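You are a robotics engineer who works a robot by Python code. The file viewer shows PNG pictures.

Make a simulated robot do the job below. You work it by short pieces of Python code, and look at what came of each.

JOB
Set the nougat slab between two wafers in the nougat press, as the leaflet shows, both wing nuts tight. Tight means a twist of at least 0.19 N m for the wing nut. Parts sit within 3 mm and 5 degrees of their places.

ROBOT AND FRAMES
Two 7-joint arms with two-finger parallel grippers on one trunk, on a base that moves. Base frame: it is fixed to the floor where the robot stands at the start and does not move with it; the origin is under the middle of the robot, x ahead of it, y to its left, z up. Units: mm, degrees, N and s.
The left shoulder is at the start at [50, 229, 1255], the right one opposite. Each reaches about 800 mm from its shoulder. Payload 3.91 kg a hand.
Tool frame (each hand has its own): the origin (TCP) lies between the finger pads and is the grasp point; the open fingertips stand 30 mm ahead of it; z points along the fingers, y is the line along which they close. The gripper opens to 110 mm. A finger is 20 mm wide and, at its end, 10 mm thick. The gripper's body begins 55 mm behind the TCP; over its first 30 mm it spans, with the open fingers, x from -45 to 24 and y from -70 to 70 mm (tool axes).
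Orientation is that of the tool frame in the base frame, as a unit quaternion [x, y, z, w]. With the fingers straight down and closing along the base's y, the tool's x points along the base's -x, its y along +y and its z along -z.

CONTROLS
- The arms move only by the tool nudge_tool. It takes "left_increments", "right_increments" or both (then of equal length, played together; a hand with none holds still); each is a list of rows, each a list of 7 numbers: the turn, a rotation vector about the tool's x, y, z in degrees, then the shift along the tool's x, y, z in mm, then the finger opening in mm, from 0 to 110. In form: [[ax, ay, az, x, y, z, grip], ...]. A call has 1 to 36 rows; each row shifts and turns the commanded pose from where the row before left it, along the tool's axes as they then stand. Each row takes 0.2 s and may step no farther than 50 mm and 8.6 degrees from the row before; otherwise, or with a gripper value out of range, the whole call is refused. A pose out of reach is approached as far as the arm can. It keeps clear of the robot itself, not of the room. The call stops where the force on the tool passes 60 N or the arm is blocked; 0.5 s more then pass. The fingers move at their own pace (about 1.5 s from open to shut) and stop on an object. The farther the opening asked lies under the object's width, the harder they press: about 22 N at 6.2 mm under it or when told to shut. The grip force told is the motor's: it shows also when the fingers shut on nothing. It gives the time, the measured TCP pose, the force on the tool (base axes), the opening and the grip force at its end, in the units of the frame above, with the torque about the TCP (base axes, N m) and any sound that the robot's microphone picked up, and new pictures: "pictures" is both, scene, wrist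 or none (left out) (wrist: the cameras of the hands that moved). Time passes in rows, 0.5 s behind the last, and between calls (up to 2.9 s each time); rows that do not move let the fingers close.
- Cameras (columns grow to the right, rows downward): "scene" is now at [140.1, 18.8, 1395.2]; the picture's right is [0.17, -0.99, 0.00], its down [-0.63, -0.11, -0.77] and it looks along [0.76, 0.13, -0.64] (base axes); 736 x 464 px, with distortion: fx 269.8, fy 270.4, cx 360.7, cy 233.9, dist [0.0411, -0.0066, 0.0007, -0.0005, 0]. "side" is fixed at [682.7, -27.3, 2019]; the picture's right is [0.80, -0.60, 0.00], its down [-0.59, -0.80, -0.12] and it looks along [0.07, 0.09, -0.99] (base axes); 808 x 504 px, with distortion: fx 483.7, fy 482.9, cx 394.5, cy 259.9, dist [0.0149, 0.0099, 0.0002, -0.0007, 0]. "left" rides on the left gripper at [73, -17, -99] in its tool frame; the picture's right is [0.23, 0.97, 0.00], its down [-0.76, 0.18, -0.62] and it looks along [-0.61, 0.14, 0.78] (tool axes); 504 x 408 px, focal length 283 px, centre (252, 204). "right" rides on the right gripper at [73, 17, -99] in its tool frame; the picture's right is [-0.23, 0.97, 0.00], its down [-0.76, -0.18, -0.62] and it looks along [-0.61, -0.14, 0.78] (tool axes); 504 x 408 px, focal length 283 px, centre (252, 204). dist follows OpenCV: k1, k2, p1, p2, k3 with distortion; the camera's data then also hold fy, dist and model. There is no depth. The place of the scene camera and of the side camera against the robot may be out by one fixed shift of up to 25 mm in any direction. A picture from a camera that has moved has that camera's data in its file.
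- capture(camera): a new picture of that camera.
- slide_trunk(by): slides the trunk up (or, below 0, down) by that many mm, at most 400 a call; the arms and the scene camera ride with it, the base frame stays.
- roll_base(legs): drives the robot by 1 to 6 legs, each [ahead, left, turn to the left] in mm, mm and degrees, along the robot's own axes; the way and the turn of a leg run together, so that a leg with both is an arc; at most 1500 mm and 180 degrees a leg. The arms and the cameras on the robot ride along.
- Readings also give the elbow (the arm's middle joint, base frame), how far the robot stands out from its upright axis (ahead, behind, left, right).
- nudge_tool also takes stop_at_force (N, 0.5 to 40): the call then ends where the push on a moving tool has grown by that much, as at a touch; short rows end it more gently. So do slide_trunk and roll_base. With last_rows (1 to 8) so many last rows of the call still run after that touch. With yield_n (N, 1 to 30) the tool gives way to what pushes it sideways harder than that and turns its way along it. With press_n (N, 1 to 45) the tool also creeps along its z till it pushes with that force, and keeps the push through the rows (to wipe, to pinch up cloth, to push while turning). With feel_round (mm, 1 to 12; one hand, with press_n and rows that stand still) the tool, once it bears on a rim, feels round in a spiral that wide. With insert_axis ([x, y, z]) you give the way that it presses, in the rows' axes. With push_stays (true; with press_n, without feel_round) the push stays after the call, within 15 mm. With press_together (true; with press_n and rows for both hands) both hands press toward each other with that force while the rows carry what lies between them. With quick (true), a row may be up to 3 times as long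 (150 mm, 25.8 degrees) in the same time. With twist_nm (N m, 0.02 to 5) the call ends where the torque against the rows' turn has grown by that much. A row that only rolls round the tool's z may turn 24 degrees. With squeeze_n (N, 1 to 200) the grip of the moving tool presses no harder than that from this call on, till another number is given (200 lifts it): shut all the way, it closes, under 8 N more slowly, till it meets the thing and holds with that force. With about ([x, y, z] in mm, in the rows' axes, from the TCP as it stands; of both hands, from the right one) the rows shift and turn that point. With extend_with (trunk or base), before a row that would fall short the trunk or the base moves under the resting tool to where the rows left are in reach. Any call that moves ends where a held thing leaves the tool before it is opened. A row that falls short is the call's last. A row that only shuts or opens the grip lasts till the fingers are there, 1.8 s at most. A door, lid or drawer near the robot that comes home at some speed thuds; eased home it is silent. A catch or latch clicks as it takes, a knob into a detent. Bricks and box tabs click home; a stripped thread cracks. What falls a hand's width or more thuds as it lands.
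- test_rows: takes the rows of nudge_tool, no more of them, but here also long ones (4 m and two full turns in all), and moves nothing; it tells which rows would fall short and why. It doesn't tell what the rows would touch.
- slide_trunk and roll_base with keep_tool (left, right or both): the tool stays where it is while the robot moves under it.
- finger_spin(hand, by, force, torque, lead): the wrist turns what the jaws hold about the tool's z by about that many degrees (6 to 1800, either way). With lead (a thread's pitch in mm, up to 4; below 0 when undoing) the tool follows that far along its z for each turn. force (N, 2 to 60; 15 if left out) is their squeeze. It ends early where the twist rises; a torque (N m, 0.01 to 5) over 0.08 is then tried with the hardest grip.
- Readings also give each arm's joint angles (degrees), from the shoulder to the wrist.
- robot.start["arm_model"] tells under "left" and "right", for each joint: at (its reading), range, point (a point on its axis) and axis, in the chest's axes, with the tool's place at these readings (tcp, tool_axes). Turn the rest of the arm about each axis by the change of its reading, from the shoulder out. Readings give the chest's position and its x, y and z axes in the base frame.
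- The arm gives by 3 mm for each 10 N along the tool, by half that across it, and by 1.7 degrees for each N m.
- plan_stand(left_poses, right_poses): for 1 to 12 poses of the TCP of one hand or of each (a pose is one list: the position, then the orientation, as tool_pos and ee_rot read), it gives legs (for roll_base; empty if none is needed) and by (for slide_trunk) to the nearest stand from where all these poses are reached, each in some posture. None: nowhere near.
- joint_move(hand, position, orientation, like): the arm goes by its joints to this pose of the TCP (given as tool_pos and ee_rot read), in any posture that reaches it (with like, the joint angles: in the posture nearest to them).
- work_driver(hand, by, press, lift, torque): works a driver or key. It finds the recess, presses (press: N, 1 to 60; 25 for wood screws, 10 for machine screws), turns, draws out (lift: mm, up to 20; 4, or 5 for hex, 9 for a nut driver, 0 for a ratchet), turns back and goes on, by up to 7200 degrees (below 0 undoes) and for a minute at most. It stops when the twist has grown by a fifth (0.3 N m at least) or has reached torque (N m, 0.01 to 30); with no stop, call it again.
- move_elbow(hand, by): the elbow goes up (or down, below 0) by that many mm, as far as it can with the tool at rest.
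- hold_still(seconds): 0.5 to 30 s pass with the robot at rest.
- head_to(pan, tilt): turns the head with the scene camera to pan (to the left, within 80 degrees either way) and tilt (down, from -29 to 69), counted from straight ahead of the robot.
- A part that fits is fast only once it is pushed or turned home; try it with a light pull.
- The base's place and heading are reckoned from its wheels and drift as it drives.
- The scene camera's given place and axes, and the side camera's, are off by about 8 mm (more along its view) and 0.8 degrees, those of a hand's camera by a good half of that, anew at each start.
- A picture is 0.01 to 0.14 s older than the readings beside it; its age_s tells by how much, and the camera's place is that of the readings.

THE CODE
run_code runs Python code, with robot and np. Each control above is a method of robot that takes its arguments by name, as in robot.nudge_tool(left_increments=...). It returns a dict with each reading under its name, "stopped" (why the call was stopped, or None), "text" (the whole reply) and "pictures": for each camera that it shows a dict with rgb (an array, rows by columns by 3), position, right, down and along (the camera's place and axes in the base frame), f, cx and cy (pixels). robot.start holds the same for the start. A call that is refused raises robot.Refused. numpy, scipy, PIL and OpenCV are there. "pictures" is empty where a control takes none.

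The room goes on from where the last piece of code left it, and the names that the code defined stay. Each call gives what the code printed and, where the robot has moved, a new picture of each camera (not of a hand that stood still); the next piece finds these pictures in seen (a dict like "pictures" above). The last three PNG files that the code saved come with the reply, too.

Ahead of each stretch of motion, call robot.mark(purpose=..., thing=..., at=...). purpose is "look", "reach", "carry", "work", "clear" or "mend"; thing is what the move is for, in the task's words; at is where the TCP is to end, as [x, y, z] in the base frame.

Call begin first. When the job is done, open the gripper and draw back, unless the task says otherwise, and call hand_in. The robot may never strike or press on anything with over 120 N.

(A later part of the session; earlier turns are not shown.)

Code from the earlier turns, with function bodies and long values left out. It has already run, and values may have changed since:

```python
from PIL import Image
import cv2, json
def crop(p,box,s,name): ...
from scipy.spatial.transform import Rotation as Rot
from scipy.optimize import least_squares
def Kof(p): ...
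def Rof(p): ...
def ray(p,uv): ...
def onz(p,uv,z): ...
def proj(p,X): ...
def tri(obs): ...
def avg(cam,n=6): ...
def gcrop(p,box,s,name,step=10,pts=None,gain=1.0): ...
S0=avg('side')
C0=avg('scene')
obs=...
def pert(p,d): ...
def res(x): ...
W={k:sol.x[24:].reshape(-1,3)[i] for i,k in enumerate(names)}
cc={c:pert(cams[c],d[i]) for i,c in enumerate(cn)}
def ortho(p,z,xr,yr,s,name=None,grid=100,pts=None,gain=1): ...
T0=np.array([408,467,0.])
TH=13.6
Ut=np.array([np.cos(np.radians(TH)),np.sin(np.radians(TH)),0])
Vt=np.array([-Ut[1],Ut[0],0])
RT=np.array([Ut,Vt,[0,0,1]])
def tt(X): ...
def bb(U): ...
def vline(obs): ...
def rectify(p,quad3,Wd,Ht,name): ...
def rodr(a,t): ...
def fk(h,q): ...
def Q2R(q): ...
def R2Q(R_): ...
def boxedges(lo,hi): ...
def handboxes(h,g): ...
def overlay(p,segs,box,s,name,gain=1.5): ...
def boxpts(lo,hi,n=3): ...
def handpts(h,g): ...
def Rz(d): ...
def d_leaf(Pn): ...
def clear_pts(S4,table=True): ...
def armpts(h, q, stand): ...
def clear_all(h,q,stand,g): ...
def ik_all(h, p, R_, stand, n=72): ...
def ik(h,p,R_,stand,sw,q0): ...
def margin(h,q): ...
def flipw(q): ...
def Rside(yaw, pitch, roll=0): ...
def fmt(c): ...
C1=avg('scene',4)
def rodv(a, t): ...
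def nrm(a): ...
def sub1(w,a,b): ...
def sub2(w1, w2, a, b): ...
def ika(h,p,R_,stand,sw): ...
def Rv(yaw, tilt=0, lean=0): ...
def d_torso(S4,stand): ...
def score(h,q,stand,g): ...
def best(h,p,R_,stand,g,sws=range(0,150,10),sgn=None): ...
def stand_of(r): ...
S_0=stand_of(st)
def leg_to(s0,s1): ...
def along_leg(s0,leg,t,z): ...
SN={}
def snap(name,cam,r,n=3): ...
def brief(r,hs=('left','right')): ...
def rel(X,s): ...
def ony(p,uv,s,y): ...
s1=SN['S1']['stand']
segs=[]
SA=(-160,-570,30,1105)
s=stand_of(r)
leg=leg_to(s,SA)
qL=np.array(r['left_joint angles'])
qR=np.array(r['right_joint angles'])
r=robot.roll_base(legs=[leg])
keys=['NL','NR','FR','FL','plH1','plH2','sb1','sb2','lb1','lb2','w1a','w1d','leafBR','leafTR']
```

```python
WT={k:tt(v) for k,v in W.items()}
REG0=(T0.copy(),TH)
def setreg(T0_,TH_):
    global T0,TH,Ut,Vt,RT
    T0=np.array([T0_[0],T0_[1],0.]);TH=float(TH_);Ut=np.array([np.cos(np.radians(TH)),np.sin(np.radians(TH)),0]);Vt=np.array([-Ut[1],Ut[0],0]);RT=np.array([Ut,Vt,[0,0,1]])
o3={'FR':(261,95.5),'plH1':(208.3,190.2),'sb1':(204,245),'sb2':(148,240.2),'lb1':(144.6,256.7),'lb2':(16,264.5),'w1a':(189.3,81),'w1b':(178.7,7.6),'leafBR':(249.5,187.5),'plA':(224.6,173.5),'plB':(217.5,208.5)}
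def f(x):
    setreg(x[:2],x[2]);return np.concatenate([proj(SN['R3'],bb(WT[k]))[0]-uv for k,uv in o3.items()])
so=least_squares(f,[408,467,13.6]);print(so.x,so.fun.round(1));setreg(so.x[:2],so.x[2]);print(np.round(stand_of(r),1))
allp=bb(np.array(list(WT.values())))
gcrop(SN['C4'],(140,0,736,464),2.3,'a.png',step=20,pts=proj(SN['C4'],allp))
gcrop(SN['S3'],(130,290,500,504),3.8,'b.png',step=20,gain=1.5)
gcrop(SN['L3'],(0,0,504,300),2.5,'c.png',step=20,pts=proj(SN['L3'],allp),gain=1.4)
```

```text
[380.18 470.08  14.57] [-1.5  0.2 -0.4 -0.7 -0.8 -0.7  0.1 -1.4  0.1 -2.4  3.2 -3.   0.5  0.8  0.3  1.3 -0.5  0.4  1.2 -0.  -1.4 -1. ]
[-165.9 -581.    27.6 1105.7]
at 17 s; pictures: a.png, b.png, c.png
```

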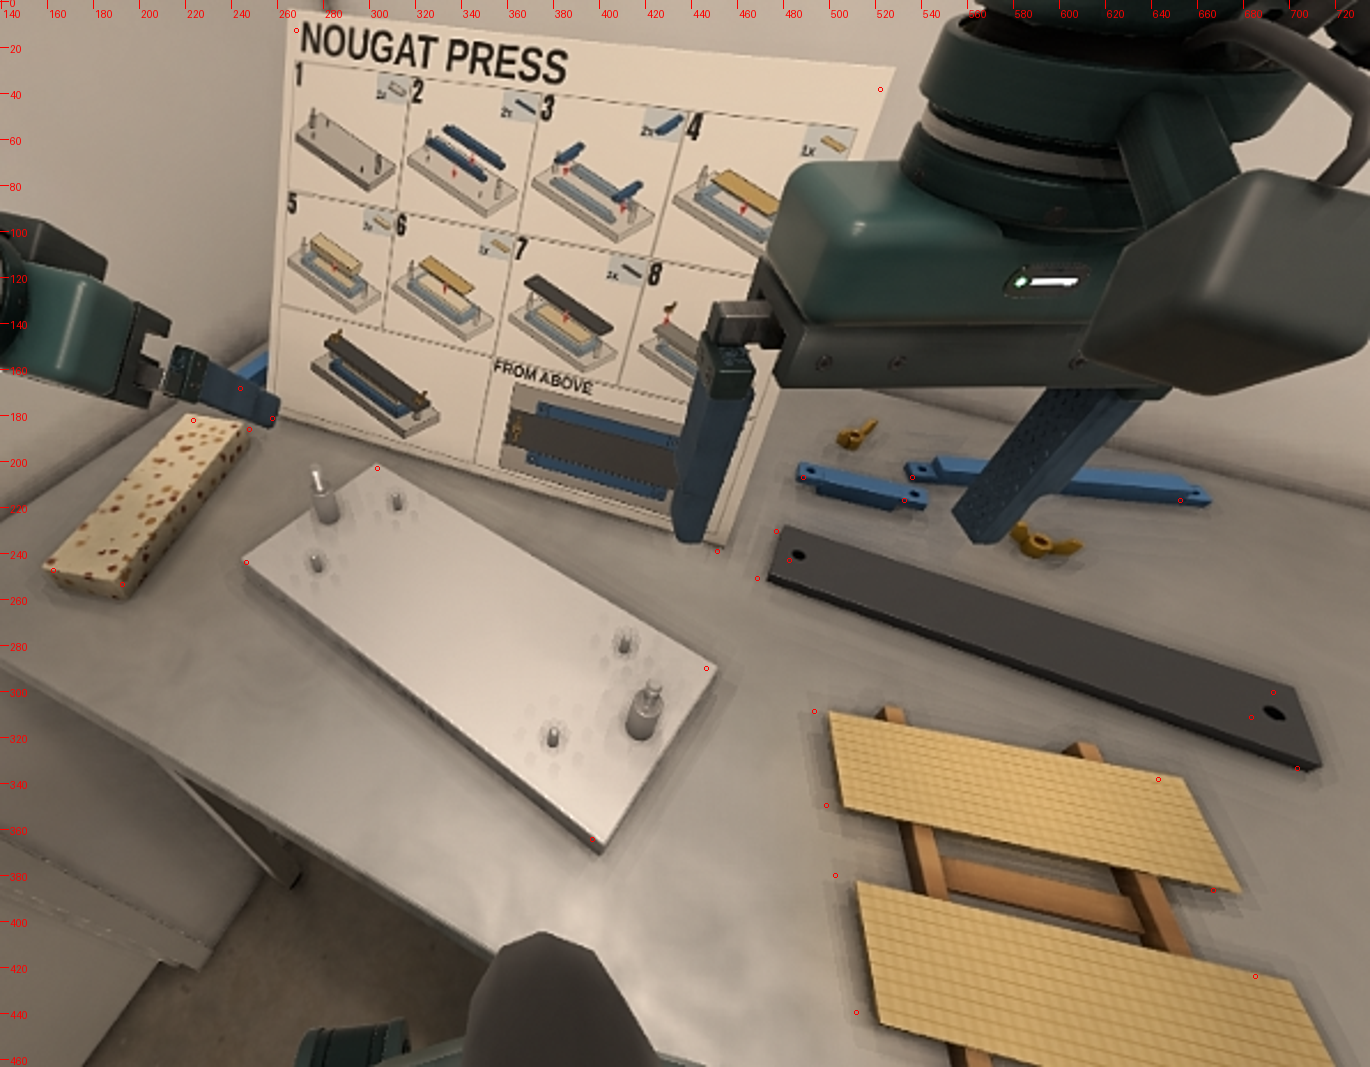

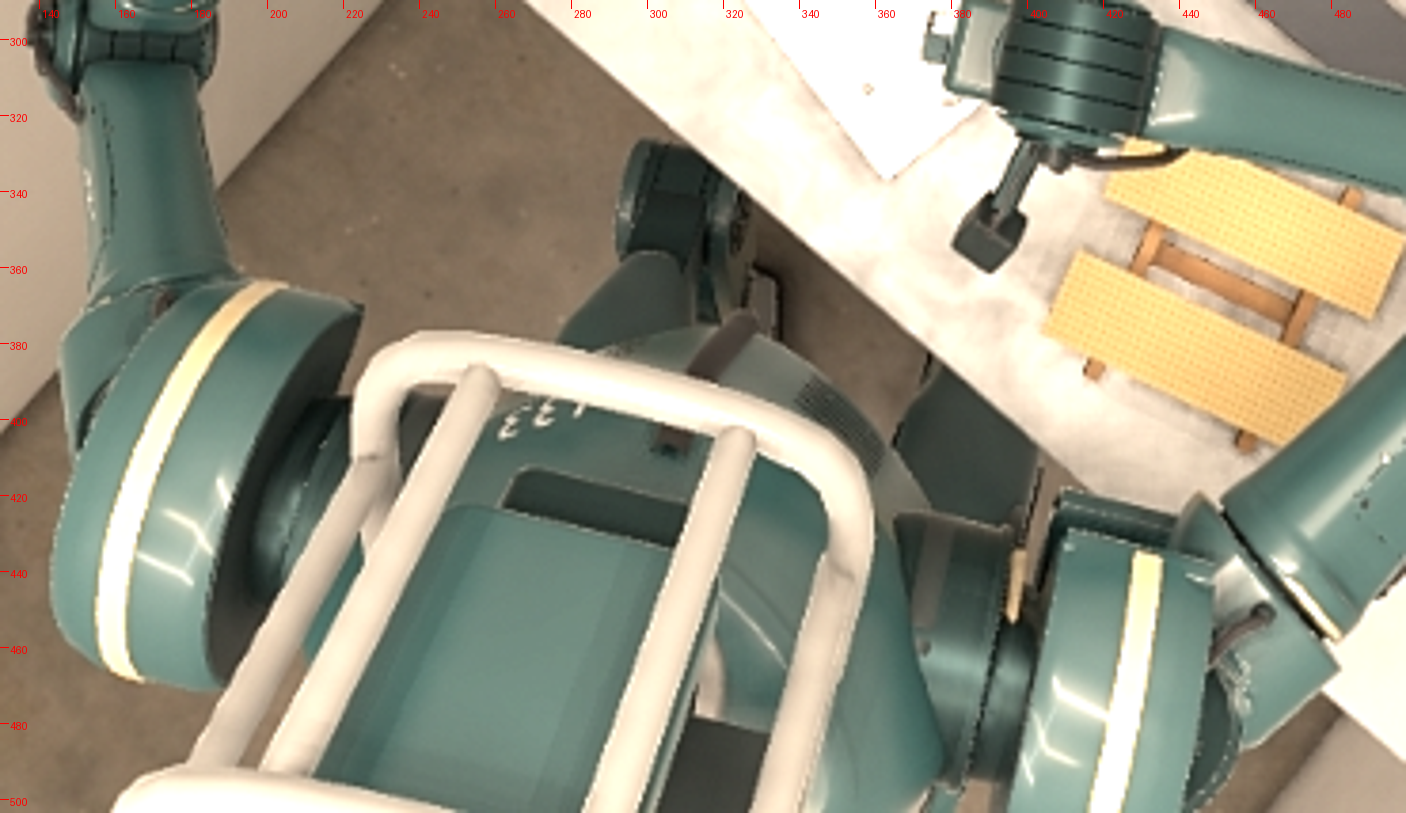

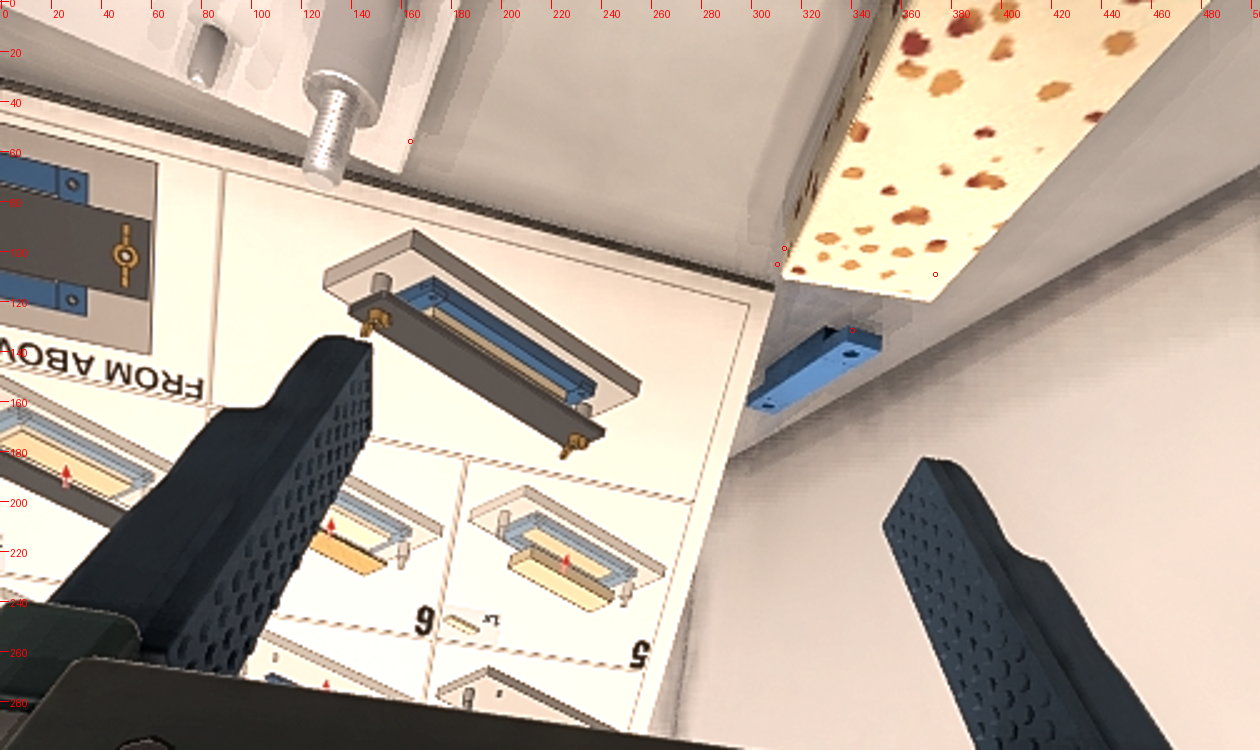

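```python
from scipy.ndimage import map_coordinates, gaussian_filter
def nomcam(h):
    s=-1 if h=='left' else 1
    Rc=np.array([[-s*0.2277,0.9737,0],[-0.7607,-s*0.1782,-0.6241],[-0.6078,-s*0.1417,0.7814]])
    U_,_,V_=np.linalg.svd(Rc);return np.array([73.,s*17,-99]),U_@V_
PAR={};SIG={};PRI={}
def addp(n,val,sig):
    PAR[n]=np.array(val,float);PRI[n]=PAR[n].copy();SIG[n]=np.broadcast_to(np.array(sig,float),PAR[n].shape).copy()
addp('m_left',np.zeros(6),[3,3,3,.4,.4,.4]);addp('m_right',np.zeros(6),[3,3,3,.4,.4,.4])
addp('m_scene',np.zeros(6),[5,5,7,.6,.6,.6]);addp('sh_scene',np.zeros(3),12);addp('m_side',np.zeros(6),[15,15,15,.6,.6,.6])
addp('reg0',[408,467,13.6],[1e-2,1e-2,1e-3]);addp('reg1',[390,469,14.2],[30,30,2]);addp('reg2',[380.2,470.1,14.57],[30,30,2])
REGOF={'S0':0,'C0':0,'C1':0,'L0':0,'R0':0,'R1':1,'L1':1,'C2':1,'R2':1,'L2':1,'C3':1,'R3':2,'L3':2,'C4':2}
S0['cam']='side';C0['cam']='scene';C1['cam']='scene'
def rv(d): 
    t=np.linalg.norm(d); return np.eye(3) if t<1e-12 else rodr(np.array(d)/t,np.radians(t))
def Rzf(d):
    c,s=np.cos(np.radians(d)),np.sin(np.radians(d));return np.array([[c,-s,0],[s,c,0],[0,0,1.]])
def toolT(nm,P_=None):
    # tool pose of a hand picture in the table frame
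    P_=P_ or PAR;p=SN[nm];g=P_['reg%d'%REGOF[nm]];Rg=Rzf(g[2]).T;n=P_.get('n_'+nm,np.zeros(6))
    if 'tpm' not in p:
        c0,Rc=nomcam(p['cam']);Rg_=Rof(p).T@Rc;U_,_,V_=np.linalg.svd(Rg_+p['tR']);p['tRm']=U_@V_
        p['tpm']=(p['tp']+p['position']-p['tRm']@c0)/2
    return Rg@(p['tpm']+n[:3]-[g[0],g[1],0]),Rg@rv(n[3:])@p['tRm']
def camtool(h,P_=None):
    P_=P_ or PAR;c0,Rc=nomcam(h);m=P_['m_'+h];return c0+m[:3],rv(m[3:])@Rc
def camT(nm,P_=None):
    P_=P_ or PAR;p=SN[nm];g=P_['reg%d'%REGOF[nm]];Rg=Rzf(g[2]).T;m=P_['m_'+p['cam']];n=P_.get('n_'+nm,np.zeros(6))
    if p['cam'] in('left','right'):
        tp,tR=toolT(nm,P_);c,Rc=camtool(p['cam'],P_);pos=tp+tR@c;Rw=Rc@tR.T
    else:
        U_,_,V_=np.linalg.svd(Rof(p));R0_=U_@V_
        pos=p['position']+R0_.T@m[:3]+n[:3]
        if p['cam']=='scene': pos=pos+Rzf(p.get('stand',S_0)[2]+13.6)@P_['sh_scene']
        Rw=rv(m[3:])@R0_@rv(n[3:]).T@Rg.T;pos=Rg@(pos-[g[0],g[1],0])
    q={k:p[k] for k in('f','fy','cx','cy','dist','rgb') if k in p};q.update(position=pos,right=Rw[0],down=Rw[1],along=Rw[2])
    q['cx']=p['cx']+P_['pp'][0];q['cy']=p['cy']+P_['pp'][1];return q
addp('pp',[-.5,-.5],0.3)
def pj(p,X):
    c=(np.atleast_2d(X)-p['position'])@np.array([p['right'],p['down'],p['along']]).T;x=c[:,0]/c[:,2];y=c[:,1]/c[:,2];dd=p.get('dist')
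    if dd is not None:
        r2=x*x+y*y;k=1+dd[0]*r2+dd[1]*r2**2;x,y=x*k+2*dd[2]*x*y+dd[3]*(r2+2*x*x),y*k+dd[2]*(r2+2*y*y)+2*dd[3]*x*y
    return np.c_[x*p['f']+p['cx'],y*p.get('fy',p['f'])+p['cy']]
for nm in REGOF:
    if nm!='S0': addp('n_'+nm,np.zeros(6),[.8,.8,.8,.06,.06,.06])
def quadfit(ks):
    X=np.array([WT[k] for k in ks]);c=X.mean(0);a=(X[1]-X[0]+X[2]-X[3])/2;b=(X[3]-X[0]+X[2]-X[1])/2
    return [c[0],c[1],np.degrees(np.arctan2(a[1],a[0])),np.linalg.norm(a),np.linalg.norm(b),c[2]]
for n,ks in dict(base=['NL','NR','FR','FL'],plate=['plA','plD','plC','plB'],noug=['nougNR','nougFR','nougFL','nougNL'],wF=['w1b','w1c','w1d','w1a'],wN=['w2b','w2c','w2d','w2a']).items():
    addp(n,quadfit(ks),50);print(n,PAR[n])
def quad(x):
    c=np.array([[-1,-1,0],[1,-1,0],[1,1,0],[-1,1,0.]])*[x[3]/2,x[4]/2,0];return c@Rzf(x[2]).T+[x[0],x[1],x[5]]
for k in('sb1','sb2','lb1','lb2','sbL','leafBL','leafBR','leafTL','leafTR','plH1','plH2'): addp(k,WT[k],100)
QN={'NL':('base',0),'NR':('base',1),'FR':('base',2),'FL':('base',3),'plA':('plate',0),'plD':('plate',1),'plC':('plate',2),'plB':('plate',3),'nougNR':('noug',0),'nougFR':('noug',1),'nougFL':('noug',2),'nougNL':('noug',3),'w1b':('wF',0),'w1c':('wF',1),'w1d':('wF',2),'w1a':('wF',3),'w2b':('wN',0),'w2c':('wN',1),'w2d':('wN',2),'w2a':('wN',3)}
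def pt(k,P_=None):
    P_=P_ or PAR
    if callable(k): return k(P_)
    return quad(P_[QN[k][0]])[QN[k][1]] if k in QN else P_[k]
PO={}  # picture -> {point:(u,v)}
for k,o in obs.items():
    for c,uv in o.items(): PO.setdefault(c+'0',{})[k]=uv
PO['R3']=o3
PO['C4']={'NL':(244.5,242.3),'FL':(304,200),'FR':(451,289.5),'NR':(401,367),'plH1':(486.3,240.5),'plH2':(693.5,309.5),'w1a':(499.7,308.7),'w1b':(506.3,350),'w1c':(679,387),'w1d':(654,338),'w2a':(511.7,382.5),'w2b':(521.5,444),'w2d':(701,426),'sb1':(491.3,204),'sb2':(537,214.3),'lb1':(540.5,203.5),'lb2':(658.3,212),'leafTL':(264.7,3.5),'leafTR':(528.7,29.3),'leafBR':(454.5,236.5),'nougNL':(157.5,245),'nougFL':(220,179)}
PO['L3']={'FL':(159.5,68.3),'nougFR':(312.3,110),'nougFL':(373,120),'sbL':(339.3,141),'leafBL':(309,116)}
PO['L2']={'FL':(231.7,124.5),'nougFR':(365,148.5),'sbL':(389.7,166.7),'leafBL':(361.2,148),'leafBR':(11.2,91),'NL':(305.5,44.5)}
PO['C3']={'leafTR':(455.5,8.5),'leafBR':(420,188),'FL':(285,172.5)}
EO={}  # picture -> list of (A,B,t,uv,n)
def solve(free,pics,sp=0.5,se=0.6,extra=None,verbose=True,loss='soft_l1'):
    sizes=[len(PAR[n]) for n in free];idx=np.r_[0,np.cumsum(sizes)]
    def unpack(x):
        P_=dict(PAR)
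        for i,n in enumerate(free): P_[n]=x[idx[i]:idx[i+1]]
        return P_
    def f(x):
        P_=unpack(x);rs=[(P_[n]-PRI[n])/SIG[n] for n in free];cache={}
        def g(k):
            if k not in cache: cache[k]=pt(k,P_)
            return cache[k]
        for nm in pics:
            c=camT(nm,P_)
            if PO.get(nm):
                ks=list(PO[nm]);rs.append(((pj(c,np.array([g(k) for k in ks]))-np.array([PO[nm][k] for k in ks]))/sp).ravel())
            for A,B,t,uv,n in EO.get(nm,[]):
                a,b=g(A),g(B);rs.append(((pj(c,a+t[:,None]*(b-a))-uv)*n).sum(1)/se*min(1,np.sqrt(4/len(t))))
        if extra: rs.append(extra(P_))
        return np.concatenate(rs)
    so=least_squares(f,np.concatenate([PAR[n] for n in free]),loss=loss,x_scale='jac',max_nfev=40)
    PAR.update(unpack(so.x))
    try: cov=np.sqrt(np.diag(np.linalg.inv(so.jac.T@so.jac)))
    except Exception: cov=np.zeros(len(so.x))
    if verbose:
        print('cost',round(so.cost,1),'n',len(so.fun))
        for i,n in enumerate(free):
            if not n.startswith('n_'): print(n,PAR[n],'+-',cov[idx[i]:idx[i+1]])
    return so
import time;t0=time.time()
pics=[n for n in REGOF if PO.get(n)]
so=solve([n for n in PAR if not n.startswith('n_') or n[2:] in pics],pics);print(time.time()-t0)
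for nm in pics: print(nm,{k:np.round(pj(camT(nm),pt(k))[0]-uv,1).tolist() for k,uv in PO[nm].items() if np.abs(pj(camT(nm),pt(k))[0]-uv).max()>1})
```

```text
base [ 160.02 -373.49 -101.27  307.96  132.55  873.03]
plate [ 326.89 -704.23  -89.64  303.67   55.09  859.4 ]
noug [149.78 -98.74  14.71 180.72  55.8  874.39]
wF [ 197.63 -700.71  -74.45  182.81   57.23  866.4 ]
wN [ 107.79 -725.38  -74.58  182.17   56.85  866.36]
cost 69.0 n 415
m_left [ 2.74 -1.63  0.67 -0.16  0.36 -0.16] +- [2.09 2.61 2.03 0.2  0.2  0.19]
m_right [-0.65  1.96  0.25  0.35 -0.48 -0.42] +- [2.42 2.85 2.09 0.23 0.24 0.24]
m_scene [-1.56 -2.91  9.28  0.01 -0.34 -0.11] +- [4.83 5.16 7.1  0.16 0.2  0.18]
sh_scene [ 2.48  7.78 -2.98] +- [6.45 5.48 7.19]
m_side [ 1.38 -2.84  6.56 -0.08  0.75  0.04] +- [5.3  6.29 5.17 0.3  0.26 0.22]
reg0 [408.  467.   13.6] +- [0.01 0.01 0.  ]
reg1 [385.47 469.08  15.03] +- [2.11 2.12 0.19]
reg2 [380.74 471.67  14.89] +- [2.28 2.14 0.11]
pp [-0.6 -0.6] +- [0.29 0.3 ]
base [ 154.38 -374.64 -101.63  299.58  129.59  884.99] +- [2.23 2.89 0.24 1.69 0.91 2.3 ]
plate [ 316.34 -697.61  -89.96  295.48   53.88  870.69] +- [2.99 3.33 0.29 1.89 0.89 2.63]
noug [ 145.48 -106.92   14.62  175.82   53.91  887.15] +- [2.46 3.51 0.26 1.33 0.55 2.32]
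wF [ 189.71 -693.38  -74.76  177.59   55.11  878.3 ] +- [2.6  3.13 0.27 1.2  0.52 2.52]
wN [ 102.34 -717.53  -74.66  178.16   55.13  878.04] +- [2.54 3.14 0.28 1.25 0.57 2.56]
sb1 [ 407.94 -556.74  877.92] +- [3.34 3.28 2.73]
sb2 [ 416.02 -632.99  877.81] +- [3.49 3.39 2.81]
lb1 [ 461.89 -639.35  869.98] +- [3.71 3.51 2.91]
lb2 [ 527.31 -827.77  869.26] +- [4.27 4.16 3.17]
sbL [287.32 -50.44 879.64] +- [3.03 3.95 2.5 ]
leafBL [275.74 -95.49 868.32] +- [3.01 3.75 2.54]
leafBR [ 305.57 -515.85  867.2 ] +- [2.75 3.07 2.63]
leafTL [ 425.77  -85.45 1130.12] +- [3.32 3.94 2.29]
leafTR [ 456.41 -505.76 1128.24] +- [3.38 3.31 2.19]
plH1 [ 315.91 -564.95  872.78] +- [2.96 3.1  2.73]
plH2 [ 315.97 -830.06  871.92] +- [3.38 3.8  2.91]
7.67923378944397
S0 {}
C0 {}
L0 {'leafBR': [-0.0, 1.2]}
R0 {}
L2 {'FL': [12.2, 2.8]}
C3 {}
R3 {}
L3 {}
C4 {'lb2': [0.3, 1.3], 'nougNL': [-0.2, 1.0]}
at 17 s; pictures: none, as the robot has not moved
```

```python
del PO['L2']['FL']
def robotmask(nm):
    a=SN[nm]['rgb'].astype(float);R_,G,B=a[...,0],a[...,1],a[...,2]
    m=((G>R_*1.02)&(B>R_*1.0)&(a.max(2)<110))
    p=SN[nm];m=m.astype(np.uint8)
    if p['cam'] in('left','right'):
        poly=[(0,305),(504,228),(504,408),(0,408)] if p['cam']=='right' else [(0,255),(504,330),(504,408),(0,408)]
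        cv2.fillPoly(m,[np.array(poly)],1)
        c,Rc=camtool(p['cam']);q=dict(position=c,right=Rc[0],down=Rc[1],along=Rc[2],f=p['f'],cx=p['cx'],cy=p['cy']);g=p['g']
        for s_ in(1,-1):
            X=np.vstack([boxpts((-10,g/2,0),(10,g/2+11,31),2),boxpts((-11,g/2,-55),(11,g/2+17,0),2)])*[1,s_,1]
            cv2.fillConvexPoly(m,cv2.convexHull(pj(q,X).astype(np.int32)),1)
    return cv2.dilate(m,np.ones((7,7),np.uint8))>0
def findedge(nm,A,B,w=3,trim=(.06,.94),pol=0,mask=True,step=5,thr=2.5,P_=None,chan=None):
    p=SN[nm];c=camT(nm);a,b=pt(A),pt(B)
    if 'sm' not in p: p['sm']=gaussian_filter(p['rgb'].astype(float),(.6,.6,0));p['mask']=robotmask(nm)
    t=np.linspace(*trim,200);X=a+t[:,None]*(b-a);dep=(X-c['position'])@c['along'];t=t[dep>20]
    if len(t)<3: return None
    X=a+t[:,None]*(b-a);uv=pj(c,X);H,Wd=p['rgb'].shape[:2]
    cc_=(X-c['position'])@Rof(c).T;ok=(uv[:,0]>w+2)&(uv[:,0]<Wd-w-3)&(uv[:,1]>w+2)&(uv[:,1]<H-w-3)&(np.hypot(cc_[:,0],cc_[:,1])/cc_[:,2]<1.7)
    t=t[ok];uv=uv[ok]
    if len(t)<3: return None
    if mask: ok=~p['mask'][uv[:,1].round().astype(int),uv[:,0].round().astype(int)];t=t[ok];uv=uv[ok]
    if len(t)<3: return None
    keep=[0]
    for i in range(len(t)):
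        if np.linalg.norm(uv[i]-uv[keep[-1]])>=step: keep.append(i)
    t=t[keep];uv=uv[keep]
    if len(t)<3: return None
    tg=pj(c,a+(t[:,None]+1e-3)*(b-a))-uv;tg/=np.linalg.norm(tg,axis=1)[:,None];n=np.c_[-tg[:,1],tg[:,0]]
    s=np.arange(-w,w+.01,.1);out=[]
    for i in range(len(t)):
        Q=uv[i]+s[:,None,None]*n[i]+np.linspace(-step/2,step/2,5)[None,:,None]*tg[i]
        I=np.stack([map_coordinates(p['sm'][...,k],[Q[...,1],Q[...,0]],order=3,prefilter=False,mode='nearest').mean(1) for k in range(3)],1)
        g=np.gradient(I,.1,axis=0);g=np.linalg.norm(g,axis=1) if chan is None else np.abs(g@chan)
        j=np.argmax(g*np.exp(-(s/(1.5*w))**2))
        lo,hi=max(j-8,0),min(j+9,len(s));j=lo+np.argmax(g[lo:hi])
        if 0<j<len(s)-1 and g[j]>thr: out.append((t[i],*(uv[i]+s[j]*n[i]),*n[i],s[j]))
    if len(out)<3: return None
    o=np.array(out);ok=np.ones(len(o),bool)
    for it in range(3):
        k=np.polyfit(o[ok,0],o[ok,5],1);e=o[:,5]-np.polyval(k,o[:,0]);ok=np.abs(e)<max(.35,2*np.median(np.abs(e)))
        if ok.sum()<3: return None
    if np.std(e[ok])>.45: return None
    o=o[ok];return (A,B,o[:,0],o[:,1:3],o[:,3:5])
QE={'base':['NL','NR','FR','FL'],'plate':['plA','plD','plC','plB'],'noug':['nougNR','nougFR','nougFL','nougNL'],'wF':['w1b','w1c','w1d','w1a'],'wN':['w2b','w2c','w2d','w2a']}
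def autoedges(nm,objs,w=3):
    L=[];cpos=camT(nm)['position']
    for o in objs:
        ks=QE[o];ctr=np.mean([pt(k) for k in ks],0)
        for i in range(4):
            A,B=ks[i],ks[(i+1)%4];mid=(pt(A)+pt(B))/2;out=nrm(mid-ctr);d=cpos-mid
            facing=(d@out)/np.linalg.norm(d)
            if o in('plate','base','noug') and facing>-0.02: continue   # silhouette edges only
            e=findedge(nm,A,B,w)
            if e: L.append(e)
    return L
def showfit(nm,name,box=None,s=2.5,gain=1.2,pts=()):
    c=camT(nm);H,Wd=c['rgb'].shape[:2];box=box or (0,0,Wd,H)
    P_=[u for e in EO.get(nm,[]) for u in e[3]]+[pj(c,pt(k))[0] for k in list(PO.get(nm,{}))+list(pts)]
    gcrop(c,box,s,name,step=20,pts=P_,gain=gain)
pics=list(REGOF)
for w in(4,2):
    for nm in pics: EO[nm]=autoedges(nm,list(QE),w)
    print({nm:len(EO[nm]) for nm in pics})
    so=solve(list(PAR),pics,sp=.7,se=.25,verbose=(w==2))
showfit('R1','a.png');showfit('C3','b.png',s=1.8)
```

```text
{'S0': 15, 'C0': 13, 'C1': 12, 'L0': 9, 'R0': 8, 'R1': 12, 'L1': 4, 'C2': 14, 'R2': 10, 'L2': 4, 'C3': 13, 'R3': 7, 'L3': 4, 'C4': 14}
{'S0': 15, 'C0': 13, 'C1': 12, 'L0': 9, 'R0': 8, 'R1': 12, 'L1': 5, 'C2': 14, 'R2': 10, 'L2': 4, 'C3': 13, 'R3': 7, 'L3': 4, 'C4': 14}
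cost 95.5 n 2216
m_left [ 2.48 -1.57  1.08 -0.37  0.44 -0.03] +- [1.5  2.57 1.73 0.12 0.12 0.1 ]
m_right [-1.16  3.32  1.35  0.35 -0.21 -0.3 ] +- [1.95 2.78 1.73 0.1  0.12 0.12]
m_scene [-3.98 -6.13  7.61  0.09 -0.33  0.03] +- [5.55 5.93 6.39 0.09 0.12 0.11]
sh_scene [ 2.67  5.49 -6.42] +- [5.54 6.01 7.32]
m_side [-1.49 -7.78  8.89  0.21  0.68  0.12] +- [4.48 5.85 3.69 0.27 0.22 0.14]
reg0 [408.  467.   13.6] +- [0.01 0.01 0.  ]
reg1 [388.69 473.1   14.65] +- [1.65 1.19 0.06]
reg2 [381.94 472.05  14.96] +- [2.02 1.61 0.08]
pp [-0.81 -0.64] +- [0.27 0.26]
base [ 152.8  -375.37 -101.45  299.38  129.05  885.29] +- [1.6  2.58 0.15 1.11 0.54 1.73]
plate [ 315.27 -697.87  -89.87  295.57   54.67  871.19] +- [2.03 2.85 0.17 1.16 0.85 1.83]
noug [ 143.94 -107.97   14.4   175.41   53.42  886.38] +- [1.69 2.85 0.17 0.91 0.51 1.72]
wF [ 188.24 -693.15  -74.63  177.33   55.19  878.91] +- [1.84 2.77 0.15 0.68 0.23 1.78]
wN [ 101.21 -716.97  -74.65  177.29   55.18  879.12] +- [1.84 2.79 0.15 0.69 0.23 1.79]
sb1 [ 406.54 -556.87  877.24] +- [2.78 2.84 2.56]
sb2 [ 414.54 -633.    877.56] +- [2.93 2.94 2.66]
lb1 [ 460.3  -639.33  869.84] +- [3.07 2.99 2.65]
lb2 [ 525.54 -826.96  869.96] +- [3.34 3.56 2.84]
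sbL [285.38 -51.32 878.17] +- [2.53 3.23 2.09]
leafBL [273.89 -96.44 866.97] +- [2.55 3.09 2.18]
leafBR [ 303.6  -516.12  868.  ] +- [2.09 2.73 2.18]
leafTL [ 423.84  -85.62 1128.95] +- [2.47 3.23 1.95]
leafTR [ 455.16 -504.83 1127.73] +- [2.81 2.82 1.81]
plH1 [ 314.4  -565.04  872.41] +- [2.48 2.78 2.64]
plH2 [ 315.08 -829.48  872.15] +- [2.65 3.39 2.58]
at 17 s; pictures: a.png, b.png
```

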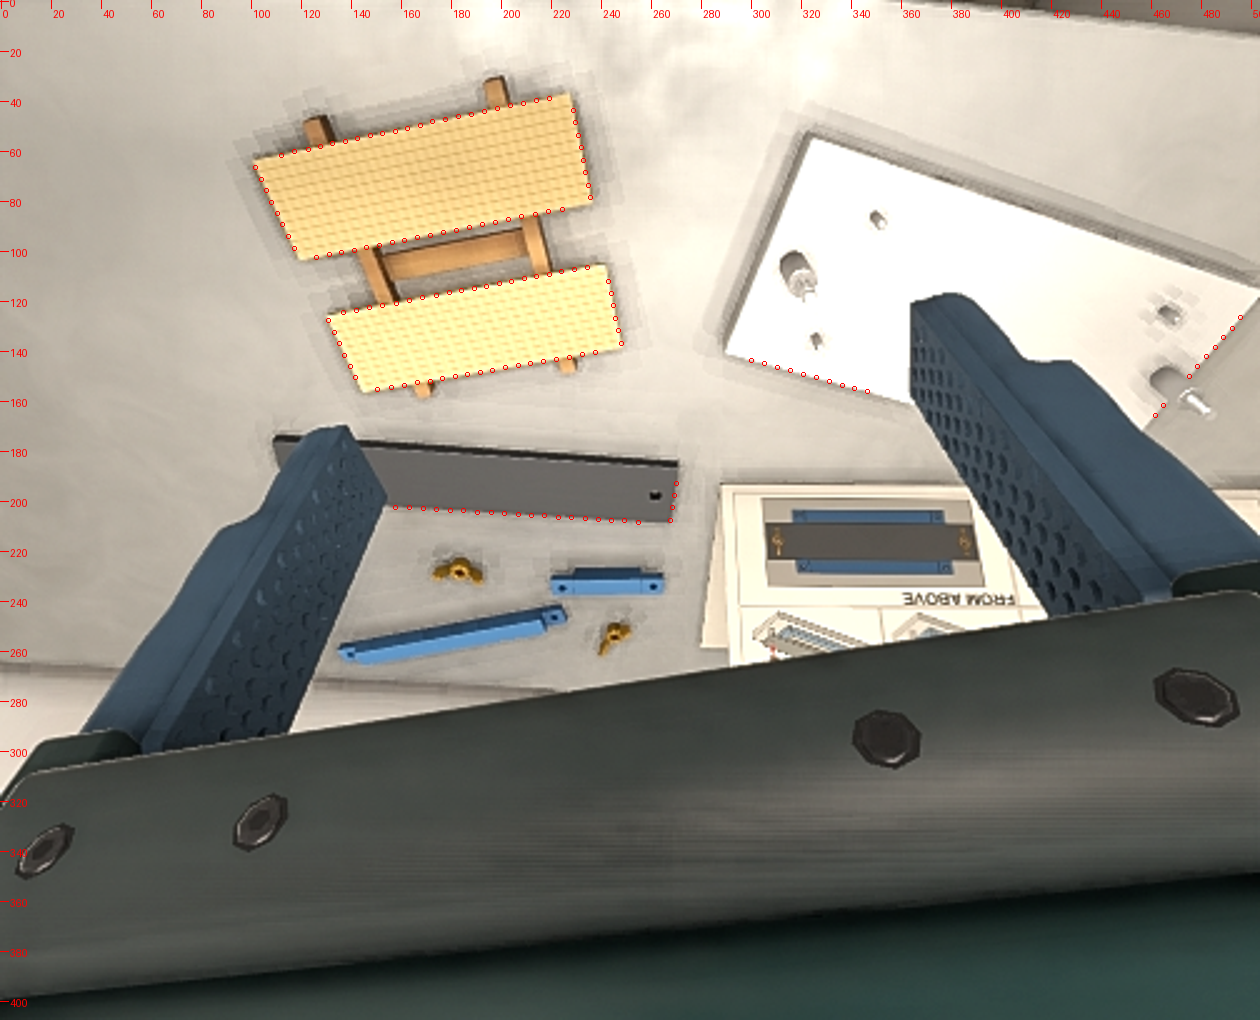

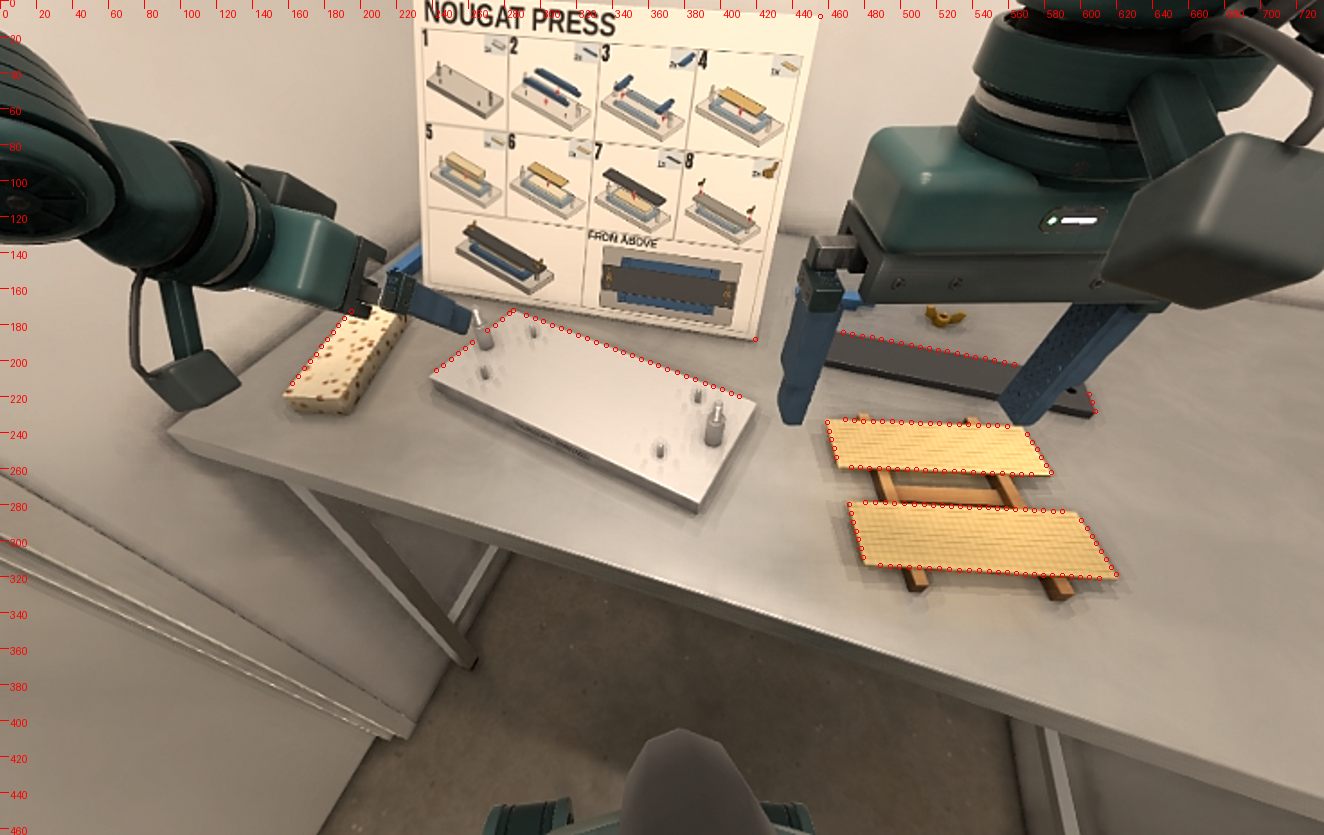

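```python
setreg(PAR['reg2'][:2],PAR['reg2'][2]);print('stand',np.round(stand_of(r),1))
ZT=864.5
cS=camT('S0');cC=camT('C0')
print('table corners',[onz(cS,uv,ZT).round(1) for uv in[(189.5,222),(344.5,50.5),(735,360)]])
print('front edge',[onz(cC,uv,ZT).round(1) for uv in[(181,325),(368,312.5),(500,305),(640,297.5)]])
cc={'S':cS,'C':cC}
print(vline([('S',(333,2)),('S',(334.3,10)),('S',(336.3,20)),('S',(338.3,30)),('C',(186,2)),('C',(192,20)),('C',(195,30)),('C',(224,120)),('C',(233,150))]))
print(vline([('S',(750,362)),('S',(770,364)),('S',(790,367)),('S',(805,369)),('C',(642,2)),('C',(617,50)),('C',(591,100)),('C',(564,150))]))
print('bar2',[onz(cS,uv,871).round(1) for uv in[(369.7,82.3),(429.3,133.7)]])
print('nuts',[onz(cS,uv,874).round(1) for uv in[(500.7,222),(526.8,280.7)]])
c=camT('R1');print('foot',onz(c,(279.8,257.5),ZT+3),'back edge',[onz(c,uv,ZT).round(1) for uv in[(10,264.5),(130,270.5),(210,274)]])
c=camT('L3');print('left edge',[onz(c,uv,ZT).round(1) for uv in[(320,168),(400,123),(490,73)]],'sbL far',onz(c,(306.8,161.3),878))
gcrop(SN['R1'],(130,180,310,290),7,'a.png')
gcrop(SN['L3'],(270,60,504,300),5,'b.png',gain=1.3)
```

```text
stand [-172.1 -581.3   27.2 1105.7]
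table corners [array([ -0.6, -10.2, 864.5]), array([570.1, -12.3, 864.5]), array([  571.3, -1194.2,   864.5])]
front edge [array([ -2.2, -12.1, 864.5]), array([  -3.1, -410. ,  864.5]), array([  -2.7, -712.7,  864.5]), array([   -0.4, -1040.8,   864.5])]
(array([574.87,  -0.18]), array([ 0.9,  0. , -0.3, -0.7,  0.2,  0.6,  0.1,  0.3, -1.2]))
(array([  573.22, -1194.7 ]), array([ 1.1, -0.6, -0.2, -0.4, -0.3,  0.2,  1.1, -1. ]))
bar2 [array([ 544.9, -116.9,  871. ]), array([ 537.9, -313.7,  871. ])]
nuts [array([ 477.6, -583.6,  874. ]), array([ 407.5, -717.8,  874. ])]
foot [ 489.42 -503.19  867.5 ] back edge [array([  568.1, -1136.8,   864.5]), array([ 569.1, -858.6,  864.5]), array([ 567.8, -665.1,  864.5])]
left edge [array([401.6,  -9.6, 864.5]), array([242.9, -11.3, 864.5]), array([159.3, -11.6, 864.5])] sbL far [359.77 -52.56 878.  ]
at 17 s; pictures: a.png, b.png
```

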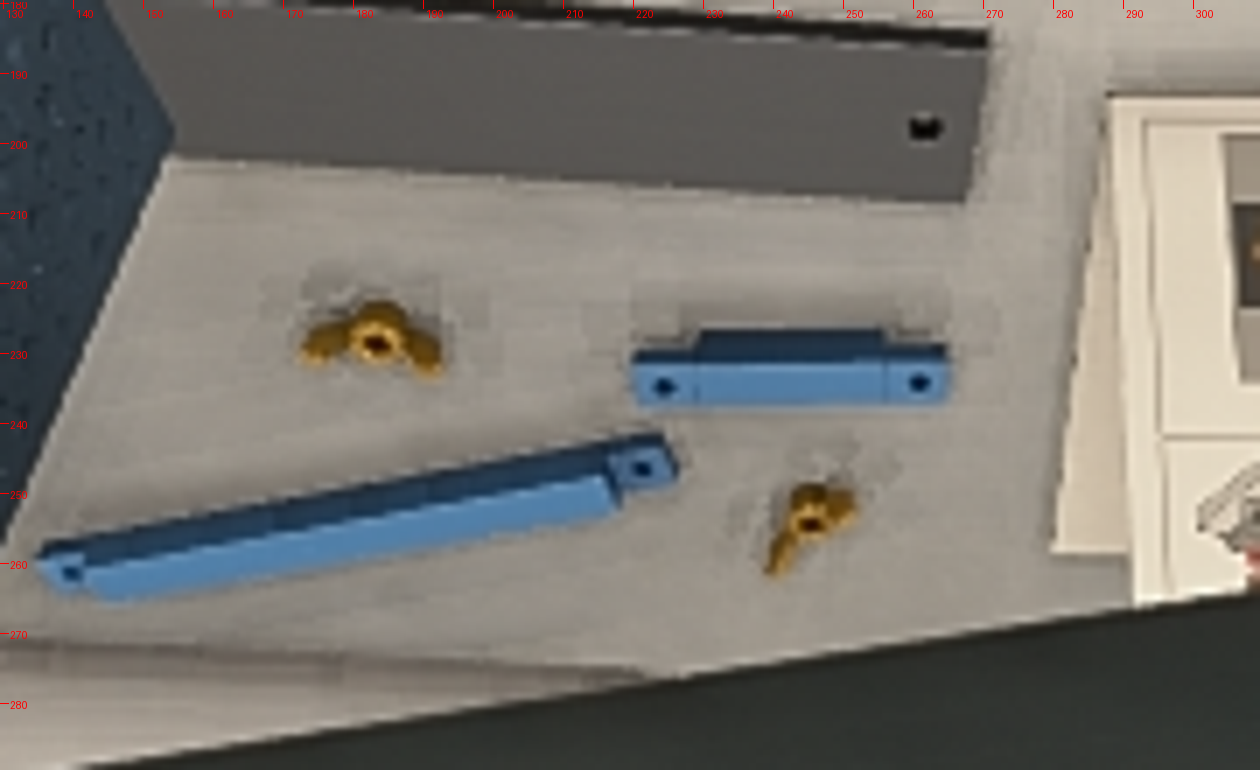

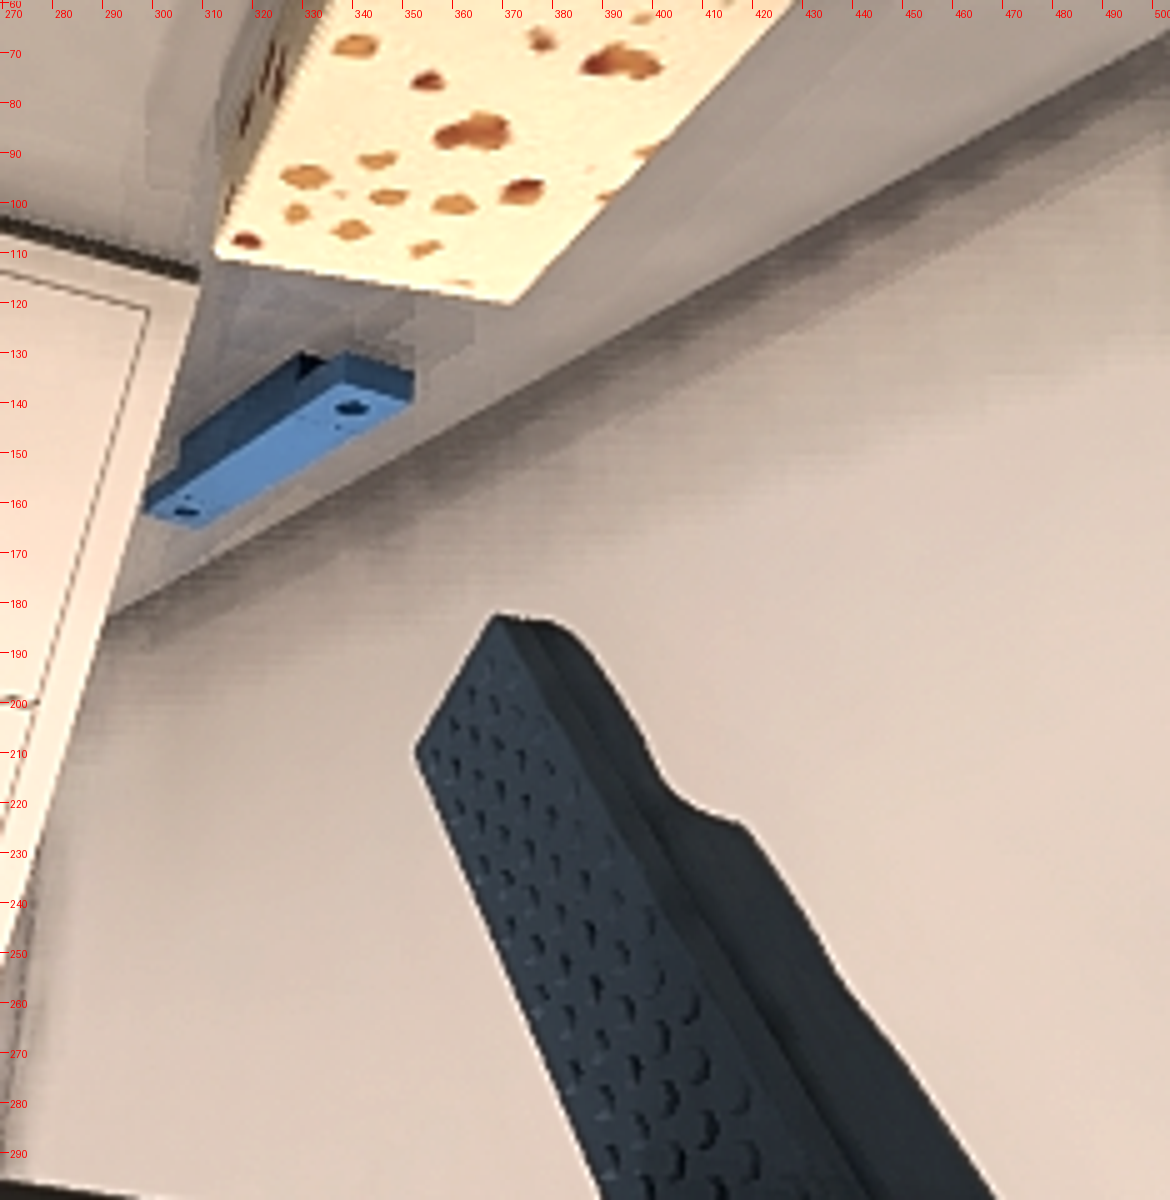

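```python
from scipy.interpolate import PchipInterpolator
WALLB=573.;WALLL=-5.;WALLR=-1193.
LEAF=np.array([PAR[k] for k in('leafBL','leafBR','leafTR','leafTL')])
CMD={};GR={'left':110.,'right':110.}
def sync(r,h): CMD[h]=(np.array(r[h+'_tool_pos'],float),Q2R(r[h+'_ee_rot']))
def cur(h): return tt(CMD[h][0]),RT@CMD[h][1]
sync(r,'left');sync(r,'right');LAST=r
def path(h,wps,vmax=40,wmax=7.5,nmin=2,ease=True):
    p0,R0_=cur(h);Ps=[p0]+[np.array(w[0],float) for w in wps];Rs=[R0_];Gs=[GR[h]]
    for w in wps: Rs.append(Rs[-1] if w[1] is None else w[1]);Gs.append(Gs[-1] if len(w)<3 or w[2] is None else w[2])
    rvs=[Rot.from_matrix(Rs[i].T@Rs[i+1]).as_rotvec() for i in range(len(wps))]
    d=[max(np.linalg.norm(Ps[i+1]-Ps[i])/vmax,np.degrees(np.linalg.norm(rvs[i]))/wmax,1e-3) for i in range(len(wps))]
    s=np.r_[0,np.cumsum(d)];fp=PchipInterpolator(s,np.array(Ps)) if len(wps)>1 else (lambda x:Ps[0]+(Ps[1]-Ps[0])*x/s[1])
    for N in range(max(nmin,int(np.ceil(s[-1]))),200):
        w_=np.ones(N)
        if ease and N>=4: w_[0]=w_[-1]=.45
        if ease and N>=7: w_[0]=w_[-1]=.33;w_[1]=w_[-2]=.72
        ss=np.cumsum(w_)/w_.sum()*s[-1];out=[]
        for x in ss:
            i=min(np.searchsorted(s,x-1e-9)-1,len(wps)-1);i=max(i,0);a=(x-s[i])/d[i]
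            out.append((np.array(fp(x)),Rs[i]@Rot.from_rotvec(rvs[i]*a).as_matrix(),Gs[i+1]))
        rows=torows(h,out)
        if max(np.linalg.norm(q[3:6]) for q in rows)<=min(49.5,vmax*1.2) and max(np.linalg.norm(q[:3]) for q in rows)<=min(8.5,wmax*1.13): return out
def torows(h,poses):
    p,R_=cur(h);rows=[]
    for p1,R1_,g in poses:
        rows.append([*np.degrees(Rot.from_matrix(R_.T@R1_).as_rotvec()).tolist(),*(R_.T@(p1-p)).tolist(),float(g)]);p,R_=p1,R1_
    return rows
def swivel(h,q,stand):
    p,R_,S4,el,wr=armpts(h,q,stand);f,D=ik_all(h,p,R_,stand);e=fk(h,q)[2][3]
    sw=np.arange(-60,200,1.);return sw[np.argmin([np.linalg.norm(f(x)-e) for x in sw])]
def check(h,poses,sws=None,every=1,stand=None):
    s=stand or stand_of(LAST);q=np.array(LAST[h+'_joint angles']);sw0=swivel(h,q,stand_of(LAST))
    for sw in(sws or [sw0]):
        q_=q.copy();worst={};mm=999;Dm=0
        for p,R_,g in poses[::every]+[poses[-1]]:
            c=ika(h,p,R_,s,sw)
            if not c: print('  short at',p.round());continue
            q_=min(c,key=lambda x:np.abs((x-q_+180)%360-180).sum());mm=min(mm,margin(h,q_).min());Dm=max(Dm,ik_all(h,p,R_,s)[1])
            for k,v in clear_all(h,q_,s,g).items():
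                for a,b in v.items():
                    if b<45: worst[k+'.'+a]=min(worst.get(k+'.'+a,99),int(b))
        print(' sw',sw,'rows',len(poses),'margin',round(mm),'D',int(Dm),'qend',q_.round(),worst)
def run(h,poses,show=True,**kw):
    global LAST
    for i in range(0,len(poses),36):
        ps=poses[i:i+36];r=robot.nudge_tool(**{h+'_increments':torows(h,ps)},**kw);LAST=r
        CMD[h]=(bb(ps[-1][0]),RT.T@ps[-1][1]);GR[h]=ps[-1][2]
        if r['stopped']: sync(r,h);break
    if show:
        brief(r,[h]);print('   err',(tt(r[h+'_tool_pos'])-poses[-1][0]).round(1),np.degrees(Rot.from_matrix(RT@Q2R(r[h+'_ee_rot'])@poses[-1][1].T).as_rotvec()).round(2),'swivel',swivel(h,np.array(r[h+'_joint angles']),stand_of(r)))
    return r
def mark(purpose,thing,pT): robot.mark(purpose=purpose,thing=thing,at=[float(x) for x in bb(pT)])
c1=(PAR['lb1']+PAR['lb2'])/2;d=PAR['lb2']-PAR['lb1'];yaw1=np.degrees(np.arctan2(d[1],d[0]));print(c1,yaw1)
ps=path('right',[((c1[0]-8,c1[1],ZT+32+85),Rv(yaw1),46)])
check('right',ps,sws=[70,90,110]);print(robot.test_rows(right_increments=torows('right',ps))['text'])
```

```text
[ 492.92 -733.15  869.9 ] -70.82642837147579
 sw 70 rows 14 margin -3 D 512 qend [  80.   57.  -61.   73. -102.  108.  -69.] {'body.back': 26}
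 sw 90 rows 14 margin 14 D 512 qend [ 98.  59. -92.  73. -88.  96. -68.] {'body.back': 25}
 sw 110 rows 14 margin 19 D 512 qend [ 115.   55. -122.   73.  -73.   84.  -69.] {'body.back': 24}
every row is in reach
at 17 s; pictures: scene, side
```

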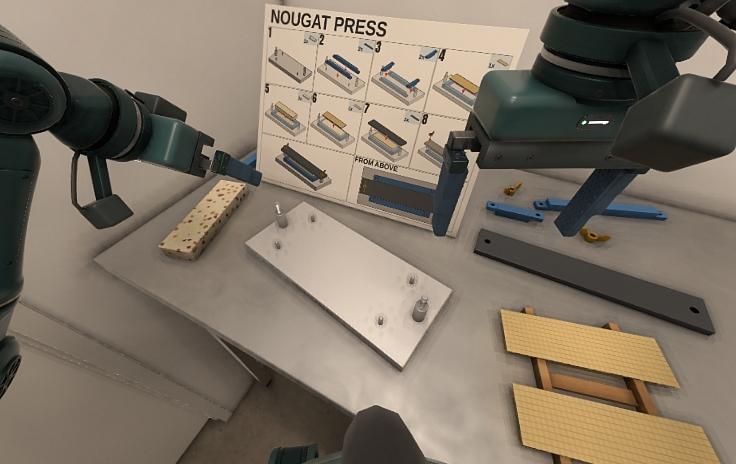

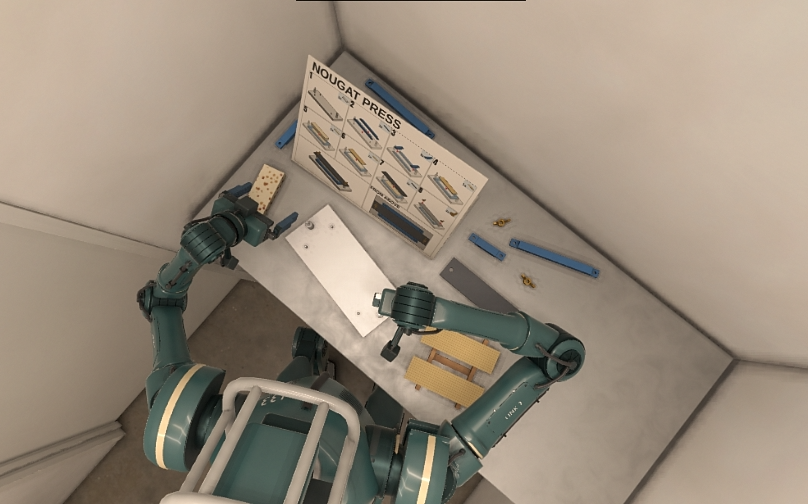

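```python
def shot(nm,h,n=4,reg=None):
    snap(nm,h,LAST,n);REGOF[nm]=CURREG if reg is None else reg;addp('n_'+nm,np.zeros(6),[.7,.7,.7,.06,.06,.06])
    if h in CMD: SN[nm]['cmd']=CMD[h]
    return SN[nm]
CURREG=2
mark('reach','long frame bar',[c1[0],c1[1],ZT+32])
r=run('right',ps);shot('R4','right');shot('C5','scene')
showfit('R4','a.png',pts=['lb1','lb2','sb1','sb2','plH1','plH2','plC','plB'])
```

```text
t 20.1 stopped None stand [-171.6 -579.8   27.2 1107.9]
right tcpT [ 487.2 -731.3  981.7] q [91.5, 59.4, -80.1, 73.6, -92.5, 100.6, -68.1] elbowT [ 249. -909. 1114.] open 45.3 gf 0.1 F [0.3, -0.5, 0.9] M [-0.01, 0.02, 0.01]
["right joints allow a turn about the tool's z of: [240.0, -100.0]", 'stops so far: 1']
   err [2.2 1.8 0.2] [ 0.25 -0.23  0.07] swivel 81.0
at 20 s; pictures: scene, right, side, a.png
```

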